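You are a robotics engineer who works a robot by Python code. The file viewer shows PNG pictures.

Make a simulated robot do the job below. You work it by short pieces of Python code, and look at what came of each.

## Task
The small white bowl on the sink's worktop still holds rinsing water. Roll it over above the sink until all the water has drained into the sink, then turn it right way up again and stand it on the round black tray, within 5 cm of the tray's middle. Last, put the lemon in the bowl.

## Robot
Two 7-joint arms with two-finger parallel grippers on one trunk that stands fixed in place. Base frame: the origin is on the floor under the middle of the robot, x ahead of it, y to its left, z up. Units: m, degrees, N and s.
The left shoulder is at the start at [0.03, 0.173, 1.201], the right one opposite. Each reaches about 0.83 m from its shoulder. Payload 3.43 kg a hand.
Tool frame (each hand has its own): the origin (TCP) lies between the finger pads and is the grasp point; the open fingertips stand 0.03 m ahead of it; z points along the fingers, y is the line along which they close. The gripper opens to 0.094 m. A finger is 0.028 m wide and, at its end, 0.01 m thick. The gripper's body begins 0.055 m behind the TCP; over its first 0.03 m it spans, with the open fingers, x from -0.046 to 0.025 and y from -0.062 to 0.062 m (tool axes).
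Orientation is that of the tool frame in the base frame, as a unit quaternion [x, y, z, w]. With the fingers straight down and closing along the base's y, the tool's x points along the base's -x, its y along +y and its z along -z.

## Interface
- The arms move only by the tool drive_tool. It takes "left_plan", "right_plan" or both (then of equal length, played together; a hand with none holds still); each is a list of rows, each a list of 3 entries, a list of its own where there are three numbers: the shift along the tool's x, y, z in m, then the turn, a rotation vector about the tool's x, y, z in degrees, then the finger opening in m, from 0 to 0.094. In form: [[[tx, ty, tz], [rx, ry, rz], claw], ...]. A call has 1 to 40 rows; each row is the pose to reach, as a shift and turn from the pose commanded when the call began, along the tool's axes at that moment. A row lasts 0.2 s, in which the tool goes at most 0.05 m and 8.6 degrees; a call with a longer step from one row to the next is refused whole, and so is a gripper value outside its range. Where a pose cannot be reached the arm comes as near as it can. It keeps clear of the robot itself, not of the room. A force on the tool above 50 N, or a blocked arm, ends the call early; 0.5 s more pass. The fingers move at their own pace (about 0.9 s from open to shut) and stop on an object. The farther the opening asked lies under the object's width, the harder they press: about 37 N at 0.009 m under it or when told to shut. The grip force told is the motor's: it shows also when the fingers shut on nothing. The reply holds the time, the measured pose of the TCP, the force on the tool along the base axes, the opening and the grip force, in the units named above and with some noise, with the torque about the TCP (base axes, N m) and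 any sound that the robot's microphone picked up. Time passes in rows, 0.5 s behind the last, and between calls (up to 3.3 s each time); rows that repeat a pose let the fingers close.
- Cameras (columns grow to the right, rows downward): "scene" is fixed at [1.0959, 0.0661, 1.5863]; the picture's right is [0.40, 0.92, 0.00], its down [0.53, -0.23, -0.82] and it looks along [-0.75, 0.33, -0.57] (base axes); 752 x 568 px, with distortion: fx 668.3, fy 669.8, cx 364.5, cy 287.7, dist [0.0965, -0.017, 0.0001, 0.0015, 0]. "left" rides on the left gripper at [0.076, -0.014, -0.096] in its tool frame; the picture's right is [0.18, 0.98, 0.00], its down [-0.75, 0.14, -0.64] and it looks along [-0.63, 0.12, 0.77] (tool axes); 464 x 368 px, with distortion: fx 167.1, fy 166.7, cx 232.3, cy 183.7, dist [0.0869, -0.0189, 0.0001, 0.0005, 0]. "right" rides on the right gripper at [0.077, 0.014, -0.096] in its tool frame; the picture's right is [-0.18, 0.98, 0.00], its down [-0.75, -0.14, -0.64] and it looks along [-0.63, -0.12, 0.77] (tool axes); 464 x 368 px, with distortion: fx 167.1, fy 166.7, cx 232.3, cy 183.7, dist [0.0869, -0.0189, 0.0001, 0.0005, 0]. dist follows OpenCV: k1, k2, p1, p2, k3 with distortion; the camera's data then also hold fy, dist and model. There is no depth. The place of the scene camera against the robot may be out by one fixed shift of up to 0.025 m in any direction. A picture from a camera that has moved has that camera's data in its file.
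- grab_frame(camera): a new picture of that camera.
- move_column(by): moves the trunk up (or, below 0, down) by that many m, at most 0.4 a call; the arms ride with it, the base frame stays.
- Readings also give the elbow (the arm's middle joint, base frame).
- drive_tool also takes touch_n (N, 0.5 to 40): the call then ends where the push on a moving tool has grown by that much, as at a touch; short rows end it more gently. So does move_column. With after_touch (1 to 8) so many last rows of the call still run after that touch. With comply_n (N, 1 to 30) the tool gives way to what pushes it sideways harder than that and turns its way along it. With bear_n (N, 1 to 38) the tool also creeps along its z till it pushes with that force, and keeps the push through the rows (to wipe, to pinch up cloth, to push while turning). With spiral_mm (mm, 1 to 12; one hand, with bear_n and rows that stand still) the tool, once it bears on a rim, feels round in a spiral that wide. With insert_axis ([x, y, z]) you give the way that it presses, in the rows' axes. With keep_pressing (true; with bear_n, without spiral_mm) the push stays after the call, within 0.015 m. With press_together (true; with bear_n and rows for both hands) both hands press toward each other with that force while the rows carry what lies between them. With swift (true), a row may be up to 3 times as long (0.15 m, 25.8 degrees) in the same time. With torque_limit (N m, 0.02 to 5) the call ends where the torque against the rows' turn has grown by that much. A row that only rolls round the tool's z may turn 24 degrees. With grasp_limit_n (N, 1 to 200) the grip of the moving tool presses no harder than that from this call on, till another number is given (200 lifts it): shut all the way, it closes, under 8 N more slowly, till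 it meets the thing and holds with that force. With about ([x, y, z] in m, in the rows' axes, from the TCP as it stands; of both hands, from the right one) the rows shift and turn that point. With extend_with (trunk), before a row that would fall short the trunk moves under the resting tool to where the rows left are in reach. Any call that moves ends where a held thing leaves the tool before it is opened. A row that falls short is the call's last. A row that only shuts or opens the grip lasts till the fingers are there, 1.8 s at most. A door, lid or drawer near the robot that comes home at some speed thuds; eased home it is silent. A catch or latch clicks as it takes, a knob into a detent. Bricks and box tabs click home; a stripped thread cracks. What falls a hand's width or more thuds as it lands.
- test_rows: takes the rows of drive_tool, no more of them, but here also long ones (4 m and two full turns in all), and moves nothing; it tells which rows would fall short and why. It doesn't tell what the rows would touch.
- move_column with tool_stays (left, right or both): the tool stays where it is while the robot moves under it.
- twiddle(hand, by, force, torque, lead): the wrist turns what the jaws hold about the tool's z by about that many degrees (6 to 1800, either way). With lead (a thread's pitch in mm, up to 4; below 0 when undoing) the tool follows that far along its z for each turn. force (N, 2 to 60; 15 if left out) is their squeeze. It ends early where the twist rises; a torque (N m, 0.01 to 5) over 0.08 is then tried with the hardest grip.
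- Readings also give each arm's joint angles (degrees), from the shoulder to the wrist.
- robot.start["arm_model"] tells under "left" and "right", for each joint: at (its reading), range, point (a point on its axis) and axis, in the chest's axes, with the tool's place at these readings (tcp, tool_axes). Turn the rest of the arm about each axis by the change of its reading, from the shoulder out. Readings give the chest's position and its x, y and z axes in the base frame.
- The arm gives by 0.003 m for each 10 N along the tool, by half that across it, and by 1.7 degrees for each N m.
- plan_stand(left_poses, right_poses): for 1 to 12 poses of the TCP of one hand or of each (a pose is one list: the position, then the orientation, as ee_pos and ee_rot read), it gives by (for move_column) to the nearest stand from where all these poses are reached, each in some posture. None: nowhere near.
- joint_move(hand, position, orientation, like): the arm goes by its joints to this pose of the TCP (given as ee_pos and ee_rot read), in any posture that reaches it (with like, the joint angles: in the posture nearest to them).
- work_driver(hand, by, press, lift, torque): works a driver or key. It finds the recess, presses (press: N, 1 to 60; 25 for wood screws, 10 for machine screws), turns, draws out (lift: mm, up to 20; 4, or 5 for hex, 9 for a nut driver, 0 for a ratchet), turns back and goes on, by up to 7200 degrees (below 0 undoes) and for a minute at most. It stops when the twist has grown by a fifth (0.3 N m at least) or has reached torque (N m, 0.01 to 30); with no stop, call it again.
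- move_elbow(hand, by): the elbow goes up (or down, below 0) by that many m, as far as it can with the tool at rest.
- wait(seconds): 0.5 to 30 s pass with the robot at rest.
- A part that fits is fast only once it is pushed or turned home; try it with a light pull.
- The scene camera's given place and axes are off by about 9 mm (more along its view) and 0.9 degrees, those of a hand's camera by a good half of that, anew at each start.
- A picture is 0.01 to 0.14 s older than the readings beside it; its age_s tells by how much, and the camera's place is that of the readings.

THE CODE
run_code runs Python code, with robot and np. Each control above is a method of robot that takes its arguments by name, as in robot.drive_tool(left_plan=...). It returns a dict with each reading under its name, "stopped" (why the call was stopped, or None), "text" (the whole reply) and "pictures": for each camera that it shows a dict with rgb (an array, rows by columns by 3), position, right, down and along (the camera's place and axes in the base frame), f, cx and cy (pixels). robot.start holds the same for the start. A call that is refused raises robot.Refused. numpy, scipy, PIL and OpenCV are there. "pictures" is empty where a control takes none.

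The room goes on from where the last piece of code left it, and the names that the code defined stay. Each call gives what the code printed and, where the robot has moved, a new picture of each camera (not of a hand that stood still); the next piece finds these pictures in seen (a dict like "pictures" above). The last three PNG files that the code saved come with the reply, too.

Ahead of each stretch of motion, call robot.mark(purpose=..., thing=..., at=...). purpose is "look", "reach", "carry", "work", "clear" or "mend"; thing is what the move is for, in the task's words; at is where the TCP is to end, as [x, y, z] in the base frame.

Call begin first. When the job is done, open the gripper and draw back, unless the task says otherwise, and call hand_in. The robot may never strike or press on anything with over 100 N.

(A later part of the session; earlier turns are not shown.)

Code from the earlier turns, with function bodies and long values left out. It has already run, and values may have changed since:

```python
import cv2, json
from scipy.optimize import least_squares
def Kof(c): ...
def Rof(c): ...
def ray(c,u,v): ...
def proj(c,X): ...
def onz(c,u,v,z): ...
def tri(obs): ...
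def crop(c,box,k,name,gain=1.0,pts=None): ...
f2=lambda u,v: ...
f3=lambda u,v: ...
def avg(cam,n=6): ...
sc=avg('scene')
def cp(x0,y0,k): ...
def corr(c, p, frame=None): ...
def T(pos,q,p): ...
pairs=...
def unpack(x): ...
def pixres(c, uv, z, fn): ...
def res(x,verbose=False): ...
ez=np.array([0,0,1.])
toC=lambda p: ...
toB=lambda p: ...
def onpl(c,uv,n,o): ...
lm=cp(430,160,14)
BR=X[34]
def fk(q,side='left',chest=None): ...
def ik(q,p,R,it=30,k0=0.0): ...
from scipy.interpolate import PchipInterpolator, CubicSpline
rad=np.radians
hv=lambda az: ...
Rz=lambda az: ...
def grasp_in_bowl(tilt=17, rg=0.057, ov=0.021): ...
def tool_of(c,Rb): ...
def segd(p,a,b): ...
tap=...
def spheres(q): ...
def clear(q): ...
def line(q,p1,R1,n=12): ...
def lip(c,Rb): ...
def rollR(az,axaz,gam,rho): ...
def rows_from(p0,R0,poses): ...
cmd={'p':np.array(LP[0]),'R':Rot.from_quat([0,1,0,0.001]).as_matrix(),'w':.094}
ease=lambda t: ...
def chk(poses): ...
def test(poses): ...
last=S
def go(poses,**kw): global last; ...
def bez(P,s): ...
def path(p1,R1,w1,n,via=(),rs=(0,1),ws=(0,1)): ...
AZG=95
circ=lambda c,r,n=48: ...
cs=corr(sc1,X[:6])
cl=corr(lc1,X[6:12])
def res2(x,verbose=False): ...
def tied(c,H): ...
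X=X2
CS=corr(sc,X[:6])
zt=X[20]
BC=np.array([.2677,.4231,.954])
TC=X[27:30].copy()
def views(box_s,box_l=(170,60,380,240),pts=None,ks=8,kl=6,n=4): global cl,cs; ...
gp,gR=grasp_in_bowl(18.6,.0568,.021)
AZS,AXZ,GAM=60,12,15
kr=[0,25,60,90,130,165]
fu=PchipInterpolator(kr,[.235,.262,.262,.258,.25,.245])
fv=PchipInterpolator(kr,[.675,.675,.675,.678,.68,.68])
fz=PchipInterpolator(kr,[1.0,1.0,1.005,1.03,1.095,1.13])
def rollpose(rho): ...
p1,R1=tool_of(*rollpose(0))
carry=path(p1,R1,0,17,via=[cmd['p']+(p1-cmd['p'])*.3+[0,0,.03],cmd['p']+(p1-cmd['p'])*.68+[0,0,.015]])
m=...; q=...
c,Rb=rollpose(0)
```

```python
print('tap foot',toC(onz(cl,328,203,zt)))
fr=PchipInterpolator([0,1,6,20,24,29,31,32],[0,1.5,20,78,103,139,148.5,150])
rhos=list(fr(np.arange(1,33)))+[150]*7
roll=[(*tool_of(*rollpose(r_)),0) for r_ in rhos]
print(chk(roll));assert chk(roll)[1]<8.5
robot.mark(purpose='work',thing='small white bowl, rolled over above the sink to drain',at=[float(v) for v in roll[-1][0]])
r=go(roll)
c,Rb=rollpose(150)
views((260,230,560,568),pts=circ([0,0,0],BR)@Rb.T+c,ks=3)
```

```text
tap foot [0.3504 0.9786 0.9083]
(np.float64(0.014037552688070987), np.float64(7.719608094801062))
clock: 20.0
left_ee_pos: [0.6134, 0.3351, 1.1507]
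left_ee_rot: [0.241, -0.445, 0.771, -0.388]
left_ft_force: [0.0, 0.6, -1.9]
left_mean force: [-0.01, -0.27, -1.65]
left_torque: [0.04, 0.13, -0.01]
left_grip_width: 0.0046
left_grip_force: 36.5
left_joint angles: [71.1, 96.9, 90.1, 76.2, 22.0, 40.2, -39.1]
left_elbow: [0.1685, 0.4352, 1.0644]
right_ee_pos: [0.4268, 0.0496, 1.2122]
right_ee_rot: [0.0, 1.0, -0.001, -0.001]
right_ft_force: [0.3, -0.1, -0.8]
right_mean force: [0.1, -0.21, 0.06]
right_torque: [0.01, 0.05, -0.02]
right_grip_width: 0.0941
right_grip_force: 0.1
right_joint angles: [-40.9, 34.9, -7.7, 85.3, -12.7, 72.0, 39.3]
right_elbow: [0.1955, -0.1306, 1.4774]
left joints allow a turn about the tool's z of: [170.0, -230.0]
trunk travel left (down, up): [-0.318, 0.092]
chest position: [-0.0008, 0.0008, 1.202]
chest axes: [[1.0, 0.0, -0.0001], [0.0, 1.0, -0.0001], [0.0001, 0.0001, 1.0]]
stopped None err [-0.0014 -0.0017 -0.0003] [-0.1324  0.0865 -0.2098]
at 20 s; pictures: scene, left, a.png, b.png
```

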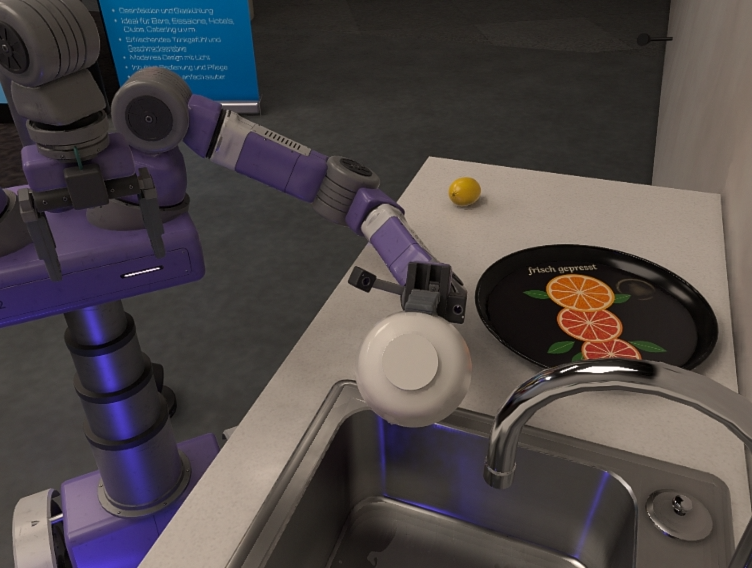

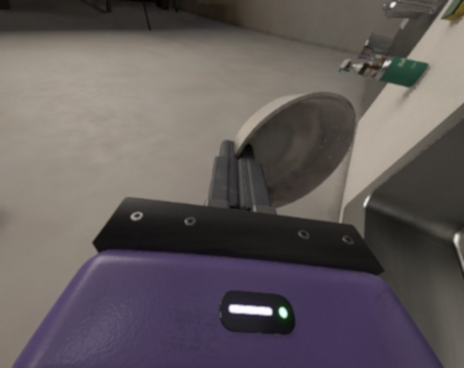

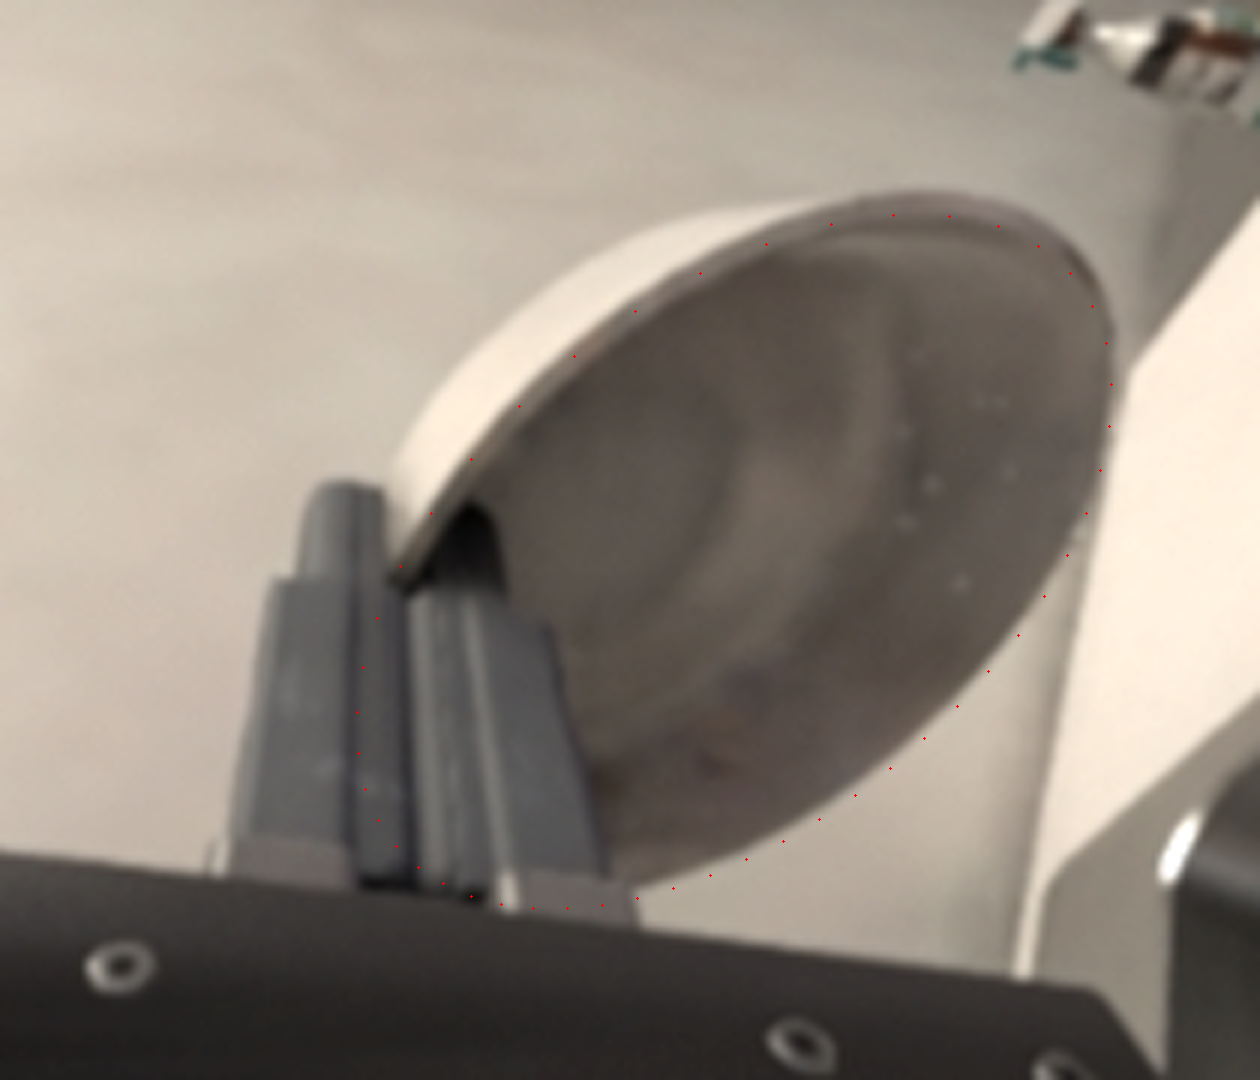

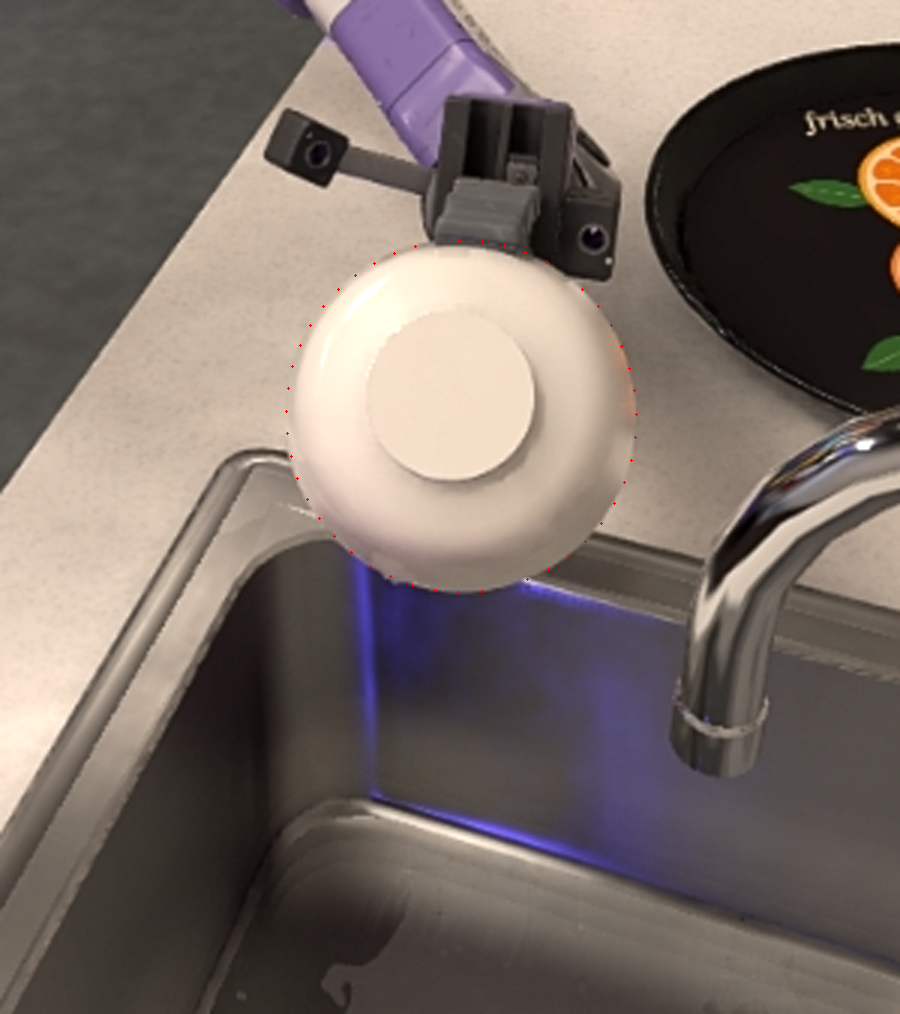

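```python
r=robot.wait(seconds=1.5);print(r.get('left_mean force'),r.get('left_ft_force'))
BH=.046
goal=np.array([TC[0],TC[1],zt+.004+BH])-.004*hv(52)
above=goal+[0,0,.014]
fr=PchipInterpolator([0,1,3,19,22,24,25],[150,147.5,136,20,5,.7,0])
N=34;back_=[]
for i in range(1,N+1):
    rho=float(fr(min(i,25)));c,Rb=rollpose(rho)
    c=toB([.246,.68,float(PchipInterpolator([0,60,90,130,150],[1.04,1.045,1.058,1.097,float(fz(150))])(rho))])
    s=ease(np.clip((i-14)/(N-2-14),0,1));sz=ease(np.clip((i-24)/(N-24),0,1))
    c=np.r_[c[:2]+(above[:2]-c[:2])*s,c[2]+(above[2]-c[2])*sz]
    back_.append((c,Rb))
ps=[(*tool_of(c,Rb),0) for c,Rb in back_]
q=np.array(last['left_joint angles'])
for i,((p,R,w),(c,Rb)) in enumerate(zip(ps,back_)):
    q,e=ik(q,p,R)
    if i%2: print(i,round(np.degrees(np.arccos(min(1,Rb[2,2])))),q.round(),round(e,4),clear(q),toC(c).round(3))
test(ps)
```

```text
[-0.08, 0.17, -1.96] [-0.1, -0.1, -1.9]
1 132 [ 70.  92.  87.  74.  19.  42. -37.] 0.0  top 0.095 wrist tap 0.141 tip right 0.198 cam [0.246 0.68  1.11 ]
3 122 [ 68.  84.  81.  71.  14.  45. -34.] 0.0  top 0.123 wrist tap 0.138 tip right 0.205 cam [0.246 0.68  1.097]
5 110 [ 65.  77.  75.  68.   8.  48. -32.] 0.0  top 0.138 body tap 0.135 tip right 0.211 cam [0.246 0.68  1.082]
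7 96 [ 61.  70.  68.  66.   2.  50. -29.] 0.0  top 0.147 body tap 0.134 tip right 0.212 cam [0.246 0.68  1.066]
9 81 [ 55.  64.  60.  64.  -6.  51. -27.] 0.0  top 0.161 body tap 0.134 tip right 0.208 cam [0.246 0.68  1.055]
11 66 [ 47.  58.  52.  64. -14.  52. -23.] 0.0  top 0.159 tip tap 0.136 tip right 0.197 body [0.246 0.68  1.047]
13 52 [ 39.  54.  44.  64. -23.  53. -19.] 0.0  top 0.148 tip tap 0.128 body right 0.179 body [0.246 0.68  1.044]
15 38 [ 33.  52.  36.  65. -31.  55. -16.] 0.0  top 0.136 tip tap 0.130 body right 0.169 body [0.231 0.685 1.042]
17 25 [ 30.  48.  30.  68. -39.  56. -16.] 0.0  top 0.126 tip tap 0.144 body right 0.169 fore [0.191 0.7   1.041]
19 14 [ 31.  45.  25.  73. -46.  55. -18.] 0.0  top 0.116 tip tap 0.171 body right 0.179 fore [0.134 0.721 1.04 ]
21 5 [ 34.  41.  21.  78. -53.  52. -21.] 0.0  top 0.110 tip tap 0.214 body right 0.206 fore [0.065 0.747 1.04 ]
23 1 [ 41.  39.  20.  78. -54.  49. -28.] 0.0  top 0.106 tip tap 0.270 body right 0.251 fore [-0.007  0.773  1.04 ]
25 0 [ 49.  40.  21.  74. -52.  48. -38.] 0.0  top 0.099 tip tap 0.329 wrist right 0.293 elb [-0.075  0.798  1.033]
27 0 [ 55.  43.  22.  68. -49.  47. -47.] 0.0  top 0.082 tip tap 0.379 wrist right 0.314 elb [-0.133  0.819  1.016]
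29 0 [ 59.  48.  24.  61. -48.  47. -54.] 0.0  top 0.062 tip tap 0.414 wrist right 0.327 elb [-0.172  0.834  0.996]
31 0 [ 60.  51.  24.  58. -48.  47. -56.] 0.0  top 0.045 tip tap 0.428 wrist right 0.332 elb [-0.187  0.84   0.979]
33 0 [ 60.  51.  24.  58. -48.  46. -56.] 0.0  top 0.038 tip tap 0.428 wrist right 0.332 elb [-0.187  0.84   0.972]
34 [0.038 7.905] every row is in reach
at 22 s; pictures: scene
```

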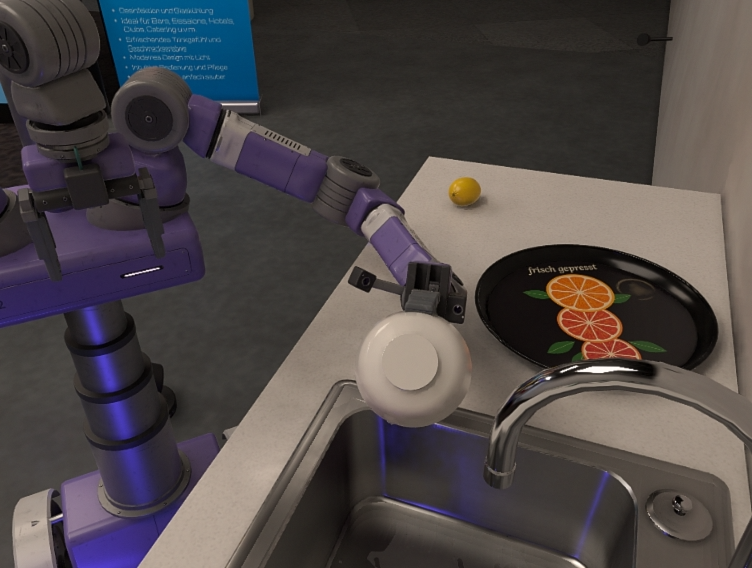

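```python
pp,Rp=tool_of(goal,Rz(AZS))
robot.mark(purpose='carry',thing='small white bowl, right way up to the round black tray',at=[float(v) for v in pp])
r=go(ps)
views((465,200,725,385),box_l=(60,0,464,260),pts=np.vstack([circ(above,BR),circ(TC,X[30])]),ks=5,kl=3)
```

```text
clock: 28.7
left_ee_pos: [0.4288, 0.6739, 0.9809]
left_ee_rot: [0.256, 0.953, 0.156, 0.043]
left_ft_force: [-0.1, 0.3, -1.1]
left_torque: [-0.07, 0.03, 0.03]
left_grip_width: 0.0046
left_grip_force: 37.1
left_joint angles: [60.7, 51.0, 24.0, 58.4, -48.0, 45.7, -56.3]
left_elbow: [0.1752, 0.4498, 1.2904]
right_ee_pos: [0.4268, 0.0497, 1.2122]
right_ee_rot: [0.0, 1.0, -0.001, -0.001]
right_ft_force: [-0.2, -0.3, -0.6]
right_torque: [-0.03, -0.01, 0.03]
right_grip_width: 0.0941
right_grip_force: 0.1
right_joint angles: [-40.9, 34.9, -7.7, 85.4, -12.7, 71.8, 39.3]
right_elbow: [0.1951, -0.13, 1.4777]
left joints allow a turn about the tool's z of: [120.0, -270.0]
trunk travel left (down, up): [-0.318, 0.092]
chest position: [-0.0004, -0.0001, 1.2018]
chest axes: [[1.0, 0.0, -0.0001], [0.0, 1.0, -0.0001], [0.0001, 0.0001, 1.0]]
stopped None err [-0.0015 -0.0012  0.0001] [-0.0381 -0.1161 -0.0919]
at 29 s; pictures: scene, left, a.png, b.png
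```

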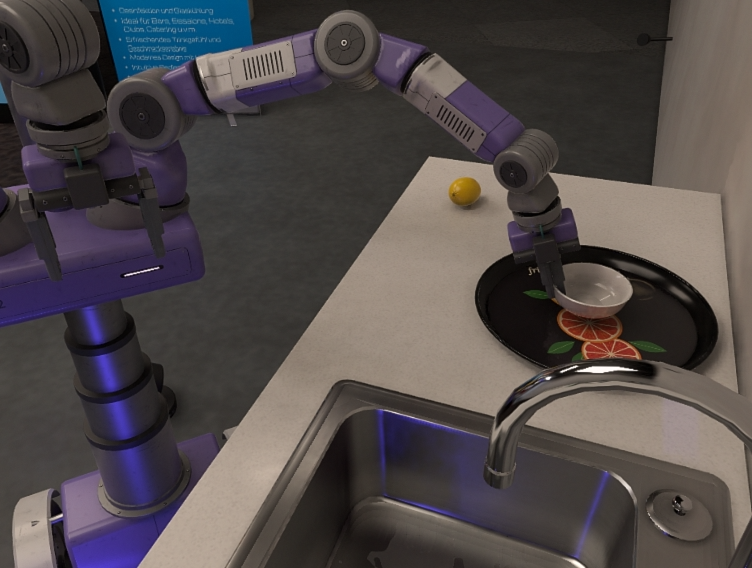

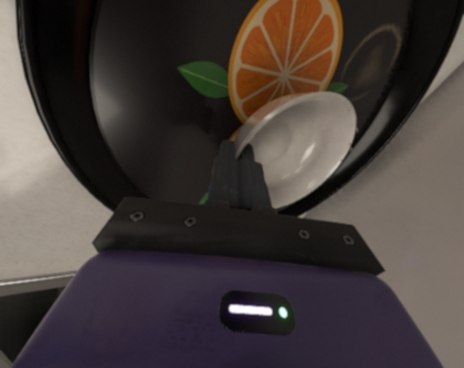

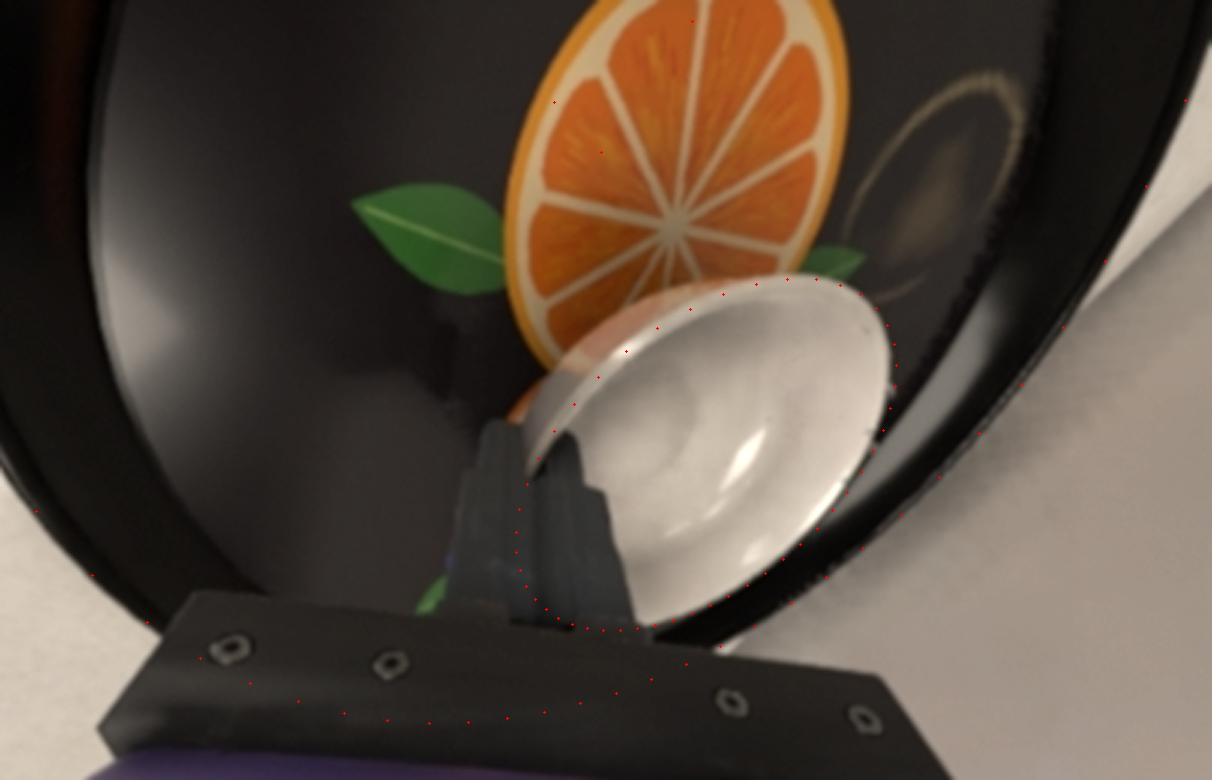

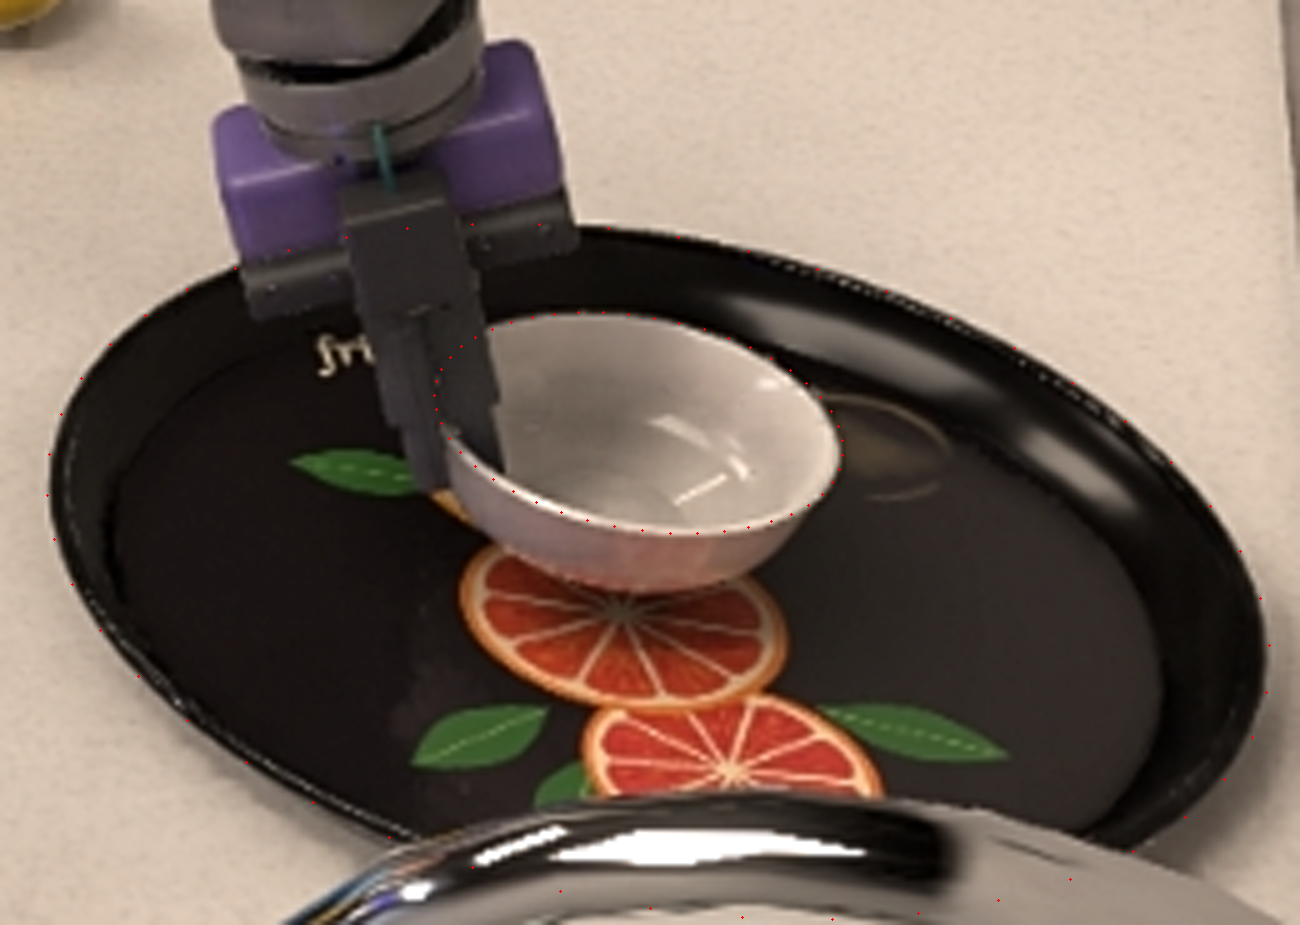

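```python
print('orange',tri([(CS,*pairs[0][0]),(cl,*cp(60,0,3)(674,227))]))
ps=[(cmd['p']-[0,0,d],cmd['R'],0) for d in (.004,.008,.0105,.0125,.0145,.0165,.0185,.0205)]
r=go(ps,touch_n=2.5)
```

```text
orange (array([0.4089, 0.7568, 0.9126]), [0.0005, 0.0005])
clock: 30.7
left_ee_pos: [0.4308, 0.6747, 0.9676]
left_ee_rot: [0.255, 0.953, 0.158, 0.044]
left_ft_force: [0.4, 0.4, 0.1]
left_torque: [0.03, -0.04, -0.01]
left_grip_width: 0.0046
left_grip_force: 37.4
left_joint angles: [60.4, 52.7, 23.2, 57.6, -48.4, 44.4, -55.9]
left_elbow: [0.1784, 0.4509, 1.2815]
right_ee_pos: [0.4267, 0.0495, 1.2123]
right_ee_rot: [0.0, 1.0, -0.001, -0.001]
right_ft_force: [0.2, -1.0, -0.3]
right_torque: [0.01, -0.01, 0.01]
right_grip_width: 0.0941
right_grip_force: 0.1
right_joint angles: [-40.9, 34.9, -7.7, 85.4, -12.7, 71.8, 39.3]
right_elbow: [0.1951, -0.13, 1.4777]
left joints allow a turn about the tool's z of: [120.0, -270.0]
trunk travel left (down, up): [-0.319, 0.091]
chest position: [-0.0005, -0.0003, 1.2018]
chest axes: [[1.0, 0.0, 0.0], [0.0, 1.0, 0.0], [0.0, 0.0, 1.0]]
stopped in row 7 (left hand): the force on the tool changed by as much as was asked; the commanded pose now lies on the row's line, as far along as the tool got
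stopped stopped in row 7 (left hand): the force on the tool changed by as much as was asked; the commanded pose now lies on the row's line, as far along as the tool got err [ 0.0005 -0.0004  0.0073] [ 0.1463 -0.3017  0.0091]
at 31 s; pictures: scene, left
```

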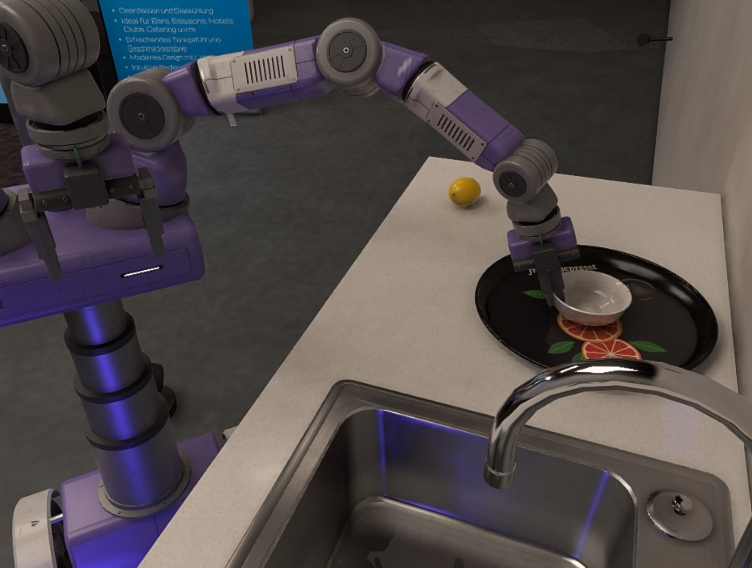

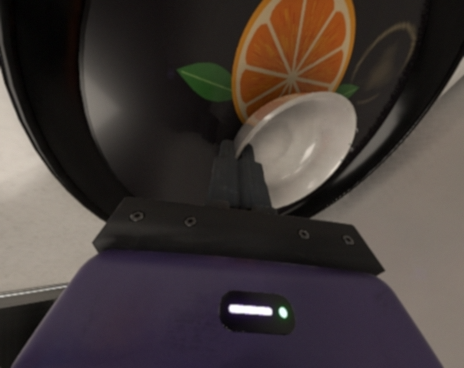

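```python
cmd['R']=ps[0][1];cmd['p']=np.r_[ps[0][0][:2],last['left_ee_pos'][2]]
def lemon_outline(c,box,k=8):
    x0,y0,x1,y1=box;a=cv2.resize(c['rgb'][y0:y1,x0:x1].astype(np.float32),None,fx=k,fy=k,interpolation=cv2.INTER_CUBIC)
    y=a[...,0]*.80-a[...,2]
    sat=y/(a[...,0]+1)
    m=(sat>.30).astype(np.uint8);cn=max(cv2.findContours(m,cv2.RETR_EXTERNAL,cv2.CHAIN_APPROX_NONE)[0],key=cv2.contourArea)[:,0]
    cn=cn[::max(1,len(cn)//40)];return np.array([cp(x0,y0,k)(*p) for p in cn])
ols=lemon_outline(sc,(430,160,500,220));crop(sc,(430,160,500,220),14,'a.png',1.2,ols)
def ell_res(x,obs,stem=True):
    c=x[:3];a,b,az=x[3:6];M=np.diag([1/a,1/b,1/b])@Rz(az).T;r=[]
    for cam,ol in obs:
        for uv in ol:
            o,d=ray(cam,*uv);o=M@(o-c);d=M@d;d/=np.linalg.norm(d);r.append((np.linalg.norm(np.cross(o,d))-1)*b/.0007)
    r.append((c[2]-b-zt)/.001)
    if stem: r+=list((proj(CS,c-a*hv(az))[0]-lm(333,485))/[1.5,6])
    return r
so=least_squares(ell_res,[.044,.752,.936,.036,.028,95],args=([(CS,ols)],),x_scale=[.01]*5+[10]);LE=so.x;print(LE,np.round(so.fun[-3:],1),np.std(so.fun))
def lemR(az,tilt,top=True):
    z=np.sin(rad(tilt))*hv(az)-np.cos(rad(tilt))*ez;y=hv(az-90 if top else az+90);return np.array([np.cross(y,z),y,z]).T
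BG=np.array(last['left_ee_pos'])-Rz(AZS)@gp;print('bowl',BG)
for top in (True,False):
    q=np.array(last['left_joint angles']);R=lemR(LE[5],28,top)
    q,e=line(q,LE[:3]-.02*R[:,2],R,n=20);print(top,q.round(),e,clear(q))
    R=lemR(54,30,top);q,e=line(q,BG-[0,0,.01]-.02*R[:,2],R,n=20);print(top,q.round(),e,clear(q))
```

```text
[ 0.0466  0.7504  0.9368  0.0334  0.0285 88.0657] [ 0.  -2.5 -0. ] 0.5239608439504183
bowl [0.4606 0.7264 0.9591]
True [ 105.   35.   23.   94.  -70.   12. -119.] 1.2577881347456793e-10  top 0.013 tip tap 0.750 wrist right 0.462 elb
True [  66.   60.   38.   51.  -68.   39. -147.] 7.423998393084861e-13  top 0.025 tip tap 0.427 body right 0.351 elb
False [ 91.  33.   4.  94. -21.   5.  19.] 6.244860456271048e-14  top 0.013 tip tap 0.720 elb right 0.436 elb
False [ 52.  56.   1.  51. -25.  29.  16.] 2.5196612831038986e-13  top 0.025 tip tap 0.427 body right 0.304 elb
at 31 s; pictures: a.png
```

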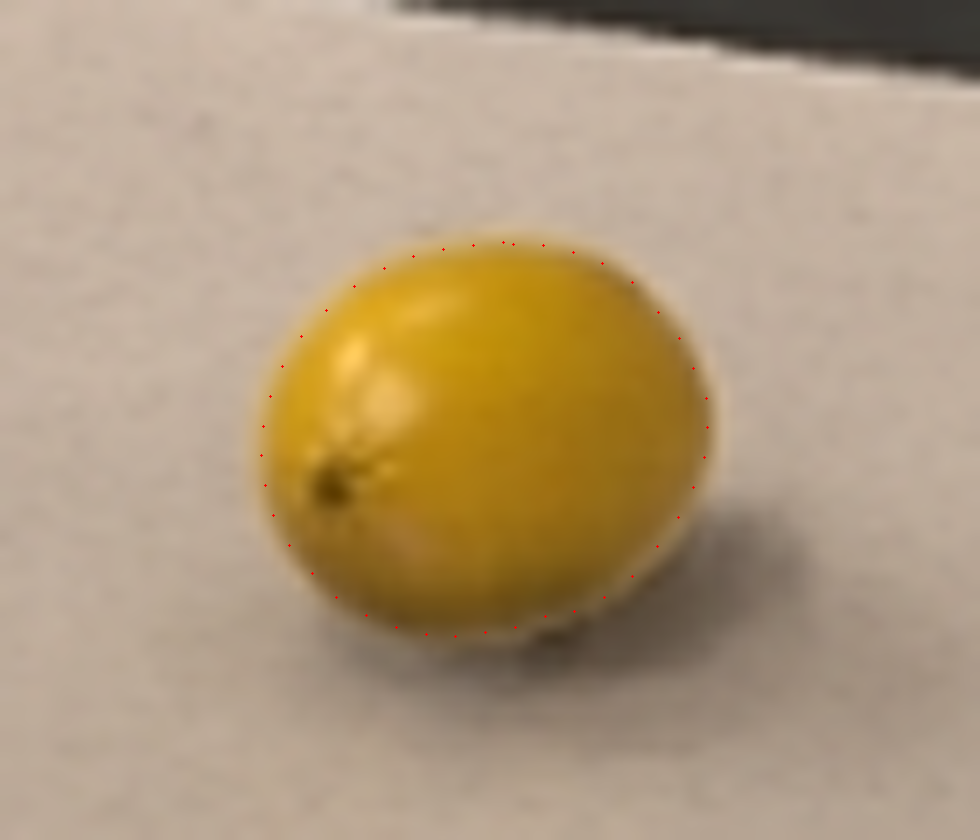

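```python
Rl=lemR(96,12);pl=LE[:3]-.019*Rl[:,2];prel=pl-.065*Rl[:,2]
robot.mark(purpose='clear',thing='small white bowl',at=[float(v) for v in cmd['p']])
r=go([(cmd['p'],cmd['R'],.03)])
ps=path(prel,Rl,.09,16,via=[cmd['p']-.11*cmd['R'][:,2],cmd['p']*.65+prel*.35+[0,0,.08],prel+[.04,0,.07]],rs=(.2,.95),ws=(.3,.85))
q=np.array(last['left_joint angles'])
for p,R,w in ps:
    q,e=ik(q,p,R);print(q.round(),(p-cmd['p']).round(3),round(w,3))
test(ps)
```

```text
clock: 31.4
left_ee_pos: [0.4292, 0.674, 0.9667]
left_ee_rot: [0.255, 0.953, 0.16, 0.045]
left_ft_force: [0.0, -0.3, 0.5]
left_mean force: [0.17, 0.0, -0.28]
left_torque: [0.01, -0.01, -0.02]
left_grip_width: 0.0296
left_grip_force: 0.2
left_joint angles: [60.4, 52.5, 23.1, 58.1, -48.5, 44.2, -55.7]
left_elbow: [0.1788, 0.4509, 1.2824]
right_ee_pos: [0.4267, 0.0495, 1.2123]
right_ee_rot: [0.0, 1.0, -0.001, -0.001]
right_ft_force: [-0.4, 0.9, 0.4]
right_mean force: [-0.03, 0.09, 0.2]
right_torque: [0.02, 0.02, 0.01]
right_grip_width: 0.0941
right_grip_force: 0.0
right_joint angles: [-40.9, 34.9, -7.7, 85.4, -12.7, 71.8, 39.3]
right_elbow: [0.1951, -0.13, 1.4777]
left joints allow a turn about the tool's z of: [120.0, -270.0]
trunk travel left (down, up): [-0.319, 0.091]
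chest position: [-0.0005, -0.0003, 1.2018]
chest axes: [[1.0, 0.0, 0.0], [0.0, 1.0, 0.0], [0.0, 0.0, 1.0]]
stopped None err [-0.0011 -0.0011 -0.0009] [ 0.3354 -0.4693  0.0008]
[ 60.  52.  23.  58. -48.  45. -56.] [-0.001 -0.001  0.005] 0.03
[ 61.  50.  23.  61. -48.  45. -55.] [-0.004 -0.004  0.017] 0.03
[ 62.  46.  24.  64. -48.  45. -55.] [-0.011 -0.007  0.033] 0.03
[ 63.  43.  25.  68. -47.  45. -56.] [-0.025 -0.009  0.051] 0.03
[ 67.  39.  26.  71. -45.  45. -60.] [-0.047 -0.007  0.067] 0.03
[ 72.  36.  29.  75. -44.  46. -68.] [-0.078 -0.001  0.081] 0.033
[ 78.  33.  31.  78. -41.  46. -78.] [-0.118  0.008  0.09 ] 0.039
[ 86.  30.  34.  80. -39.  46. -90.] [-0.164  0.018  0.096] 0.048
[  93.   29.   37.   81.  -37.   46. -102.] [-0.213  0.029  0.098] 0.058
[ 100.   29.   39.   82.  -35.   47. -115.] [-0.261  0.039  0.097] 0.068
[ 106.   30.   41.   81.  -35.   47. -126.] [-0.303  0.047  0.092] 0.077
[ 110.   31.   42.   81.  -36.   46. -134.] [-0.336  0.053  0.083] 0.085
[ 112.   32.   42.   81.  -37.   46. -140.] [-0.359  0.056  0.073] 0.089
[ 113.   34.   42.   81.  -39.   45. -144.] [-0.373  0.058  0.062] 0.09
[ 114.   34.   42.   81.  -39.   44. -145.] [-0.38   0.058  0.054] 0.09
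[ 114.   35.   41.   81.  -40.   44. -146.] [-0.382  0.058  0.051] 0.09
16 [0.05  6.991] every row is in reach
at 31 s; pictures: scene, left
```

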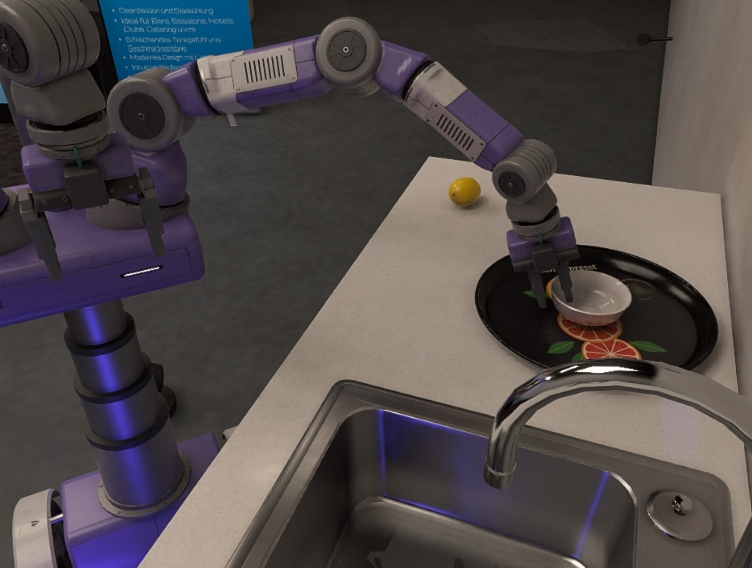

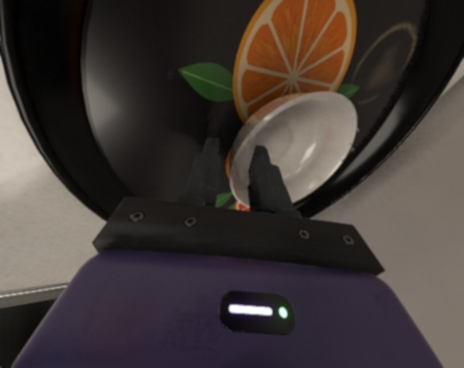

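```python
ps=path(prel,Rl,.09,17,via=[cmd['p']-.11*cmd['R'][:,2],cmd['p']*.65+prel*.35+[0,0,.08],prel+[.04,0,.07]],rs=(.2,.95),ws=(.3,.85))
print(chk(ps))
robot.mark(purpose='reach',thing='lemon',at=[float(v) for v in pl])
r=go(ps)
def ellpts(x): return np.array([x[:3]+Rz(x[5])@[x[3]*np.cos(t),x[4]*np.sin(t),0] for t in np.linspace(0,2*np.pi,24,endpoint=False)])
def tippts():
    return np.array([T(last['left_ee_pos'],last['left_ee_rot'],[sx*.0133,sy*(last['left_grip_width']/2+o*.009),.0295]) for sx in(-1,1) for sy in (-1,1) for o in (0,1)])
views((410,110,530,220),box_l=(140,50,340,220),pts=np.vstack([ellpts(LE),tippts()]),ks=9)
```

```text
(np.float64(0.04725861933819335), np.float64(6.585332515361968))
clock: 35.2
left_ee_pos: [0.0463, 0.7331, 1.0175]
left_ee_rot: [0.665, 0.739, 0.07, -0.076]
left_ft_force: [0.0, 1.0, -1.2]
left_torque: [0.01, 0.03, -0.01]
left_grip_width: 0.0895
left_grip_force: 0.1
left_joint angles: [113.3, 34.8, 40.3, 80.6, -38.2, 43.8, -146.7]
left_elbow: [-0.029, 0.4445, 1.3679]
right_ee_pos: [0.4266, 0.0495, 1.2123]
right_ee_rot: [0.0, 1.0, -0.001, -0.001]
right_ft_force: [-0.6, 0.5, -0.2]
right_torque: [0.04, 0.04, 0.0]
right_grip_width: 0.0941
right_grip_force: 0.0
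right_joint angles: [-40.9, 34.9, -7.7, 85.4, -12.7, 71.8, 39.3]
right_elbow: [0.1951, -0.13, 1.4777]
left joints allow a turn about the tool's z of: [30.0, -360.0]
trunk travel left (down, up): [-0.319, 0.091]
chest position: [-0.0006, -0.0003, 1.202]
chest axes: [[1.0, 0.0, 0.0001], [0.0, 1.0, 0.0], [-0.0001, 0.0, 1.0]]
stopped None err [-0.0022  0.0001 -0.0014] [-0.1186 -0.1497  0.0198]
at 35 s; pictures: scene, left, a.png, b.png
```

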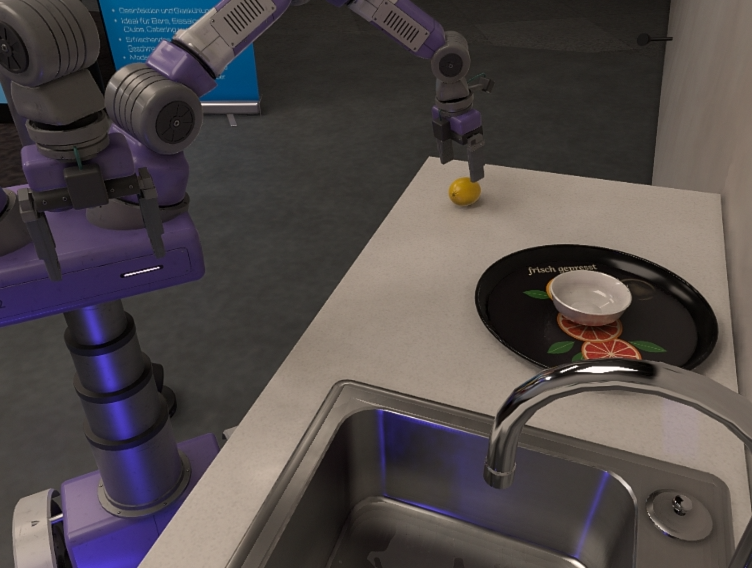

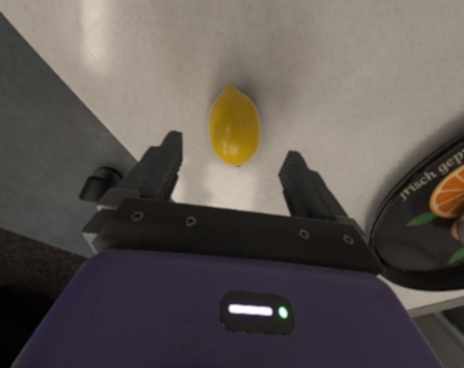

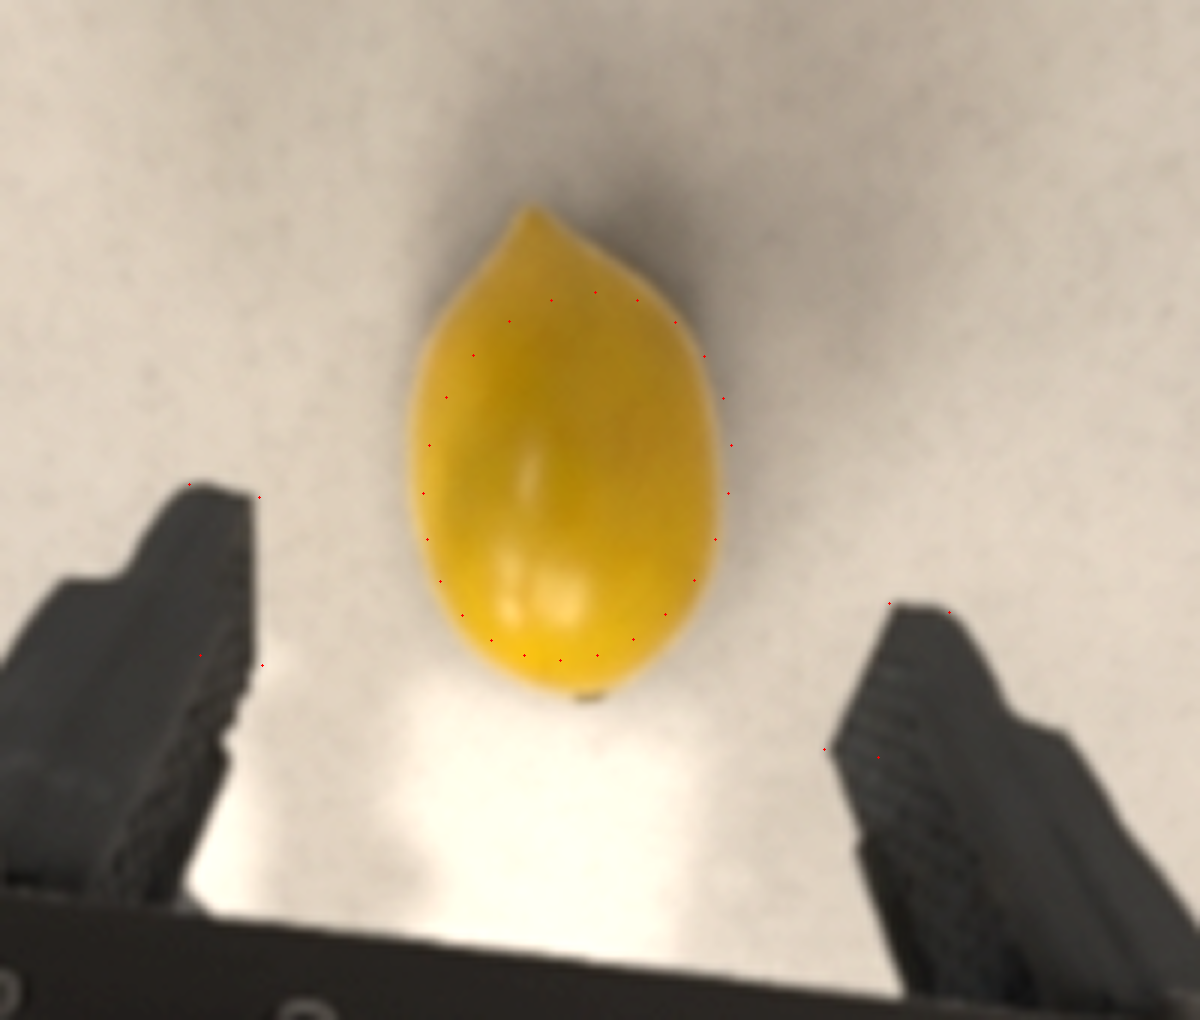

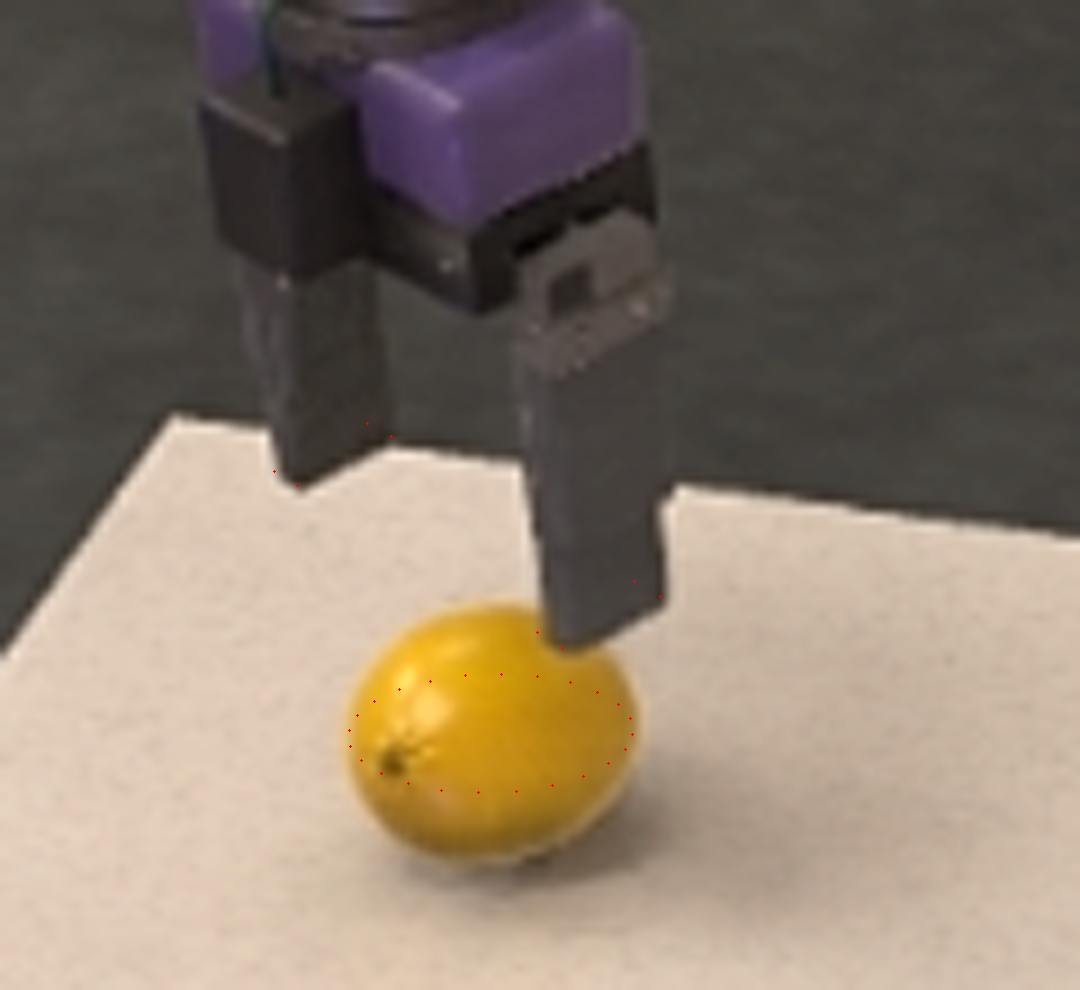

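```python
a2=cp(140,50,6)
oll=np.array([a2(*p) for p in [(455,300),(422,350),(408,430),(412,520),(435,600),(480,658),(540,688),(635,677),(690,620),(720,540),(722,440),(703,350),(660,290)]])
st=tri([(CS,*lm(333,485)),(cl,*a2(590,697))]);tipL=onz(cl,*a2(533,203),.935);print('stem',st,'tip',tipL,np.degrees(np.arctan2(*(tipL-st[0])[1::-1])))
so=least_squares(ell_res,LE,args=([(CS,ols),(cl,oll)],),x_scale=[.01]*5+[10]);LE2=so.x;print(LE2,np.round(so.fun[-3:],1),np.std(so.fun))
crop(cs,(535,250,650,340),10,'b.png',1.4,proj(cs,circ(BG,BR)))
```

```text
stem (array([0.0605, 0.7152, 0.9441]), [0.001, 0.001]) tip [0.0268 0.7923 0.935 ] 113.61315615374228
[  0.0451   0.7511   0.9361   0.0376   0.0287 109.5727] [-0.9 -0.8  0.5] 1.6488968860766842
at 35 s; pictures: b.png
```

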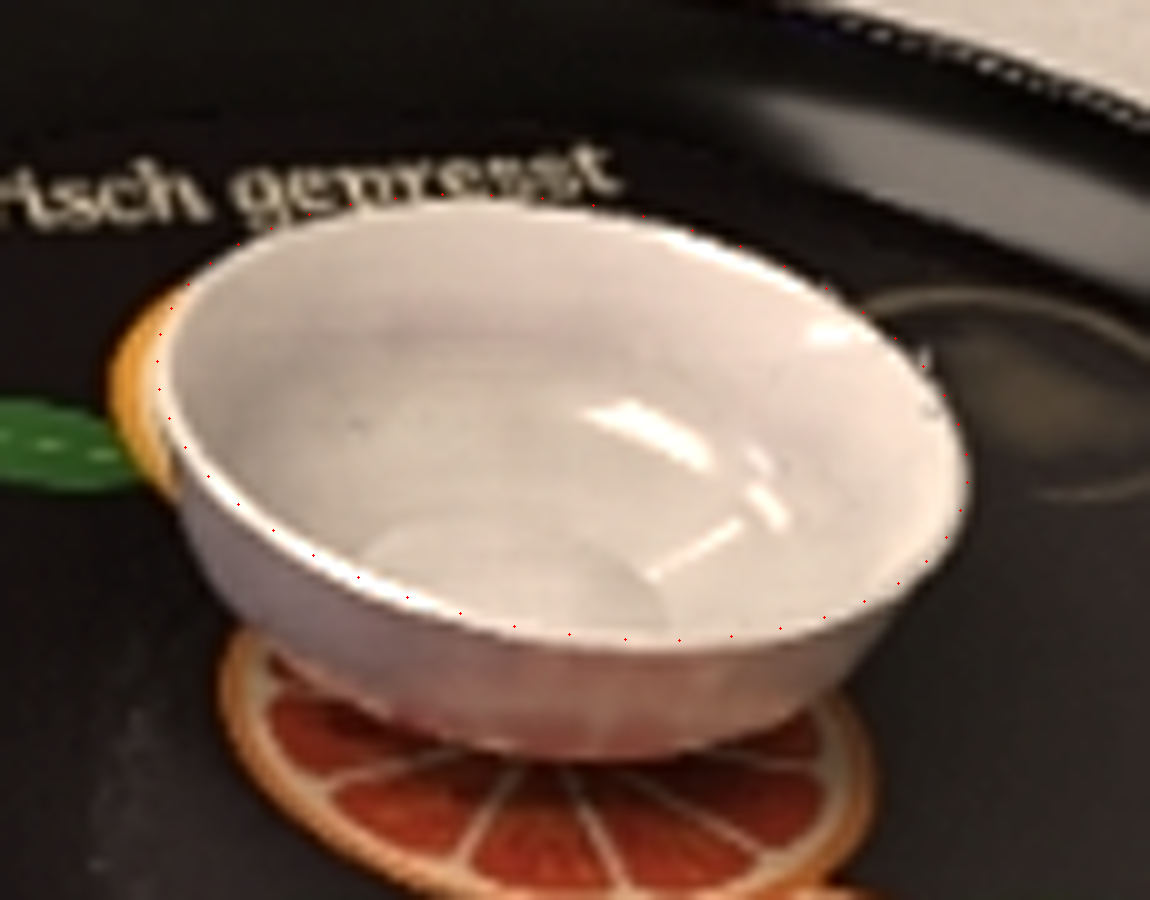

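```python
LC=np.array([.0451,.7511,.936])
off=np.array(last['left_ee_pos'])-cmd['p'];cmd['p']=cmd['p']+.7*off
Rl=lemR(111,12);pl=LC-.018*Rl[:,2]
ps=path(pl,Rl,.08,6,rs=(0,.8));ps+=[(pl,Rl,0),(pl,Rl,0)]
robot.mark(purpose='reach',thing='lemon',at=[float(v) for v in pl])
r=go(ps,grasp_limit_n=16)
views((410,110,530,220),box_l=(140,50,340,220),pts=np.vstack([ellpts(LE2),tippts()]),ks=9)
```

```text
clock: 39.0
left_ee_pos: [0.0468, 0.7483, 0.9523]
left_ee_rot: [0.563, 0.82, 0.058, -0.085]
left_ft_force: [-0.1, -0.8, 0.2]
left_mean force: [-0.54, -0.41, -0.25]
left_torque: [0.01, 0.0, 0.01]
left_grip_width: 0.0545
left_grip_force: 13.0
left_joint angles: [104.3, 43.0, 30.7, 73.8, -41.6, 41.9, -129.1]
left_elbow: [-0.0113, 0.4705, 1.3233]
right_ee_pos: [0.4267, 0.0495, 1.2123]
right_ee_rot: [0.0, 1.0, -0.001, -0.001]
right_ft_force: [0.2, 0.0, 0.5]
right_mean force: [0.27, -0.13, -0.13]
right_torque: [-0.01, -0.01, 0.0]
right_grip_width: 0.0941
right_grip_force: 0.1
right_joint angles: [-40.9, 34.9, -7.7, 85.4, -12.7, 71.8, 39.3]
right_elbow: [0.1951, -0.13, 1.4777]
left joints allow a turn about the tool's z of: [50.0, -360.0]
trunk travel left (down, up): [-0.319, 0.091]
chest position: [-0.0005, -0.0003, 1.202]
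chest axes: [[1.0, 0.0, 0.0], [0.0, 1.0, 0.0], [0.0, 0.0, 1.0]]
stopped None err [ 0.0004  0.0007 -0.0013] [-0.1868 -0.0356  0.0577]
at 39 s; pictures: scene, left, a.png, b.png
```

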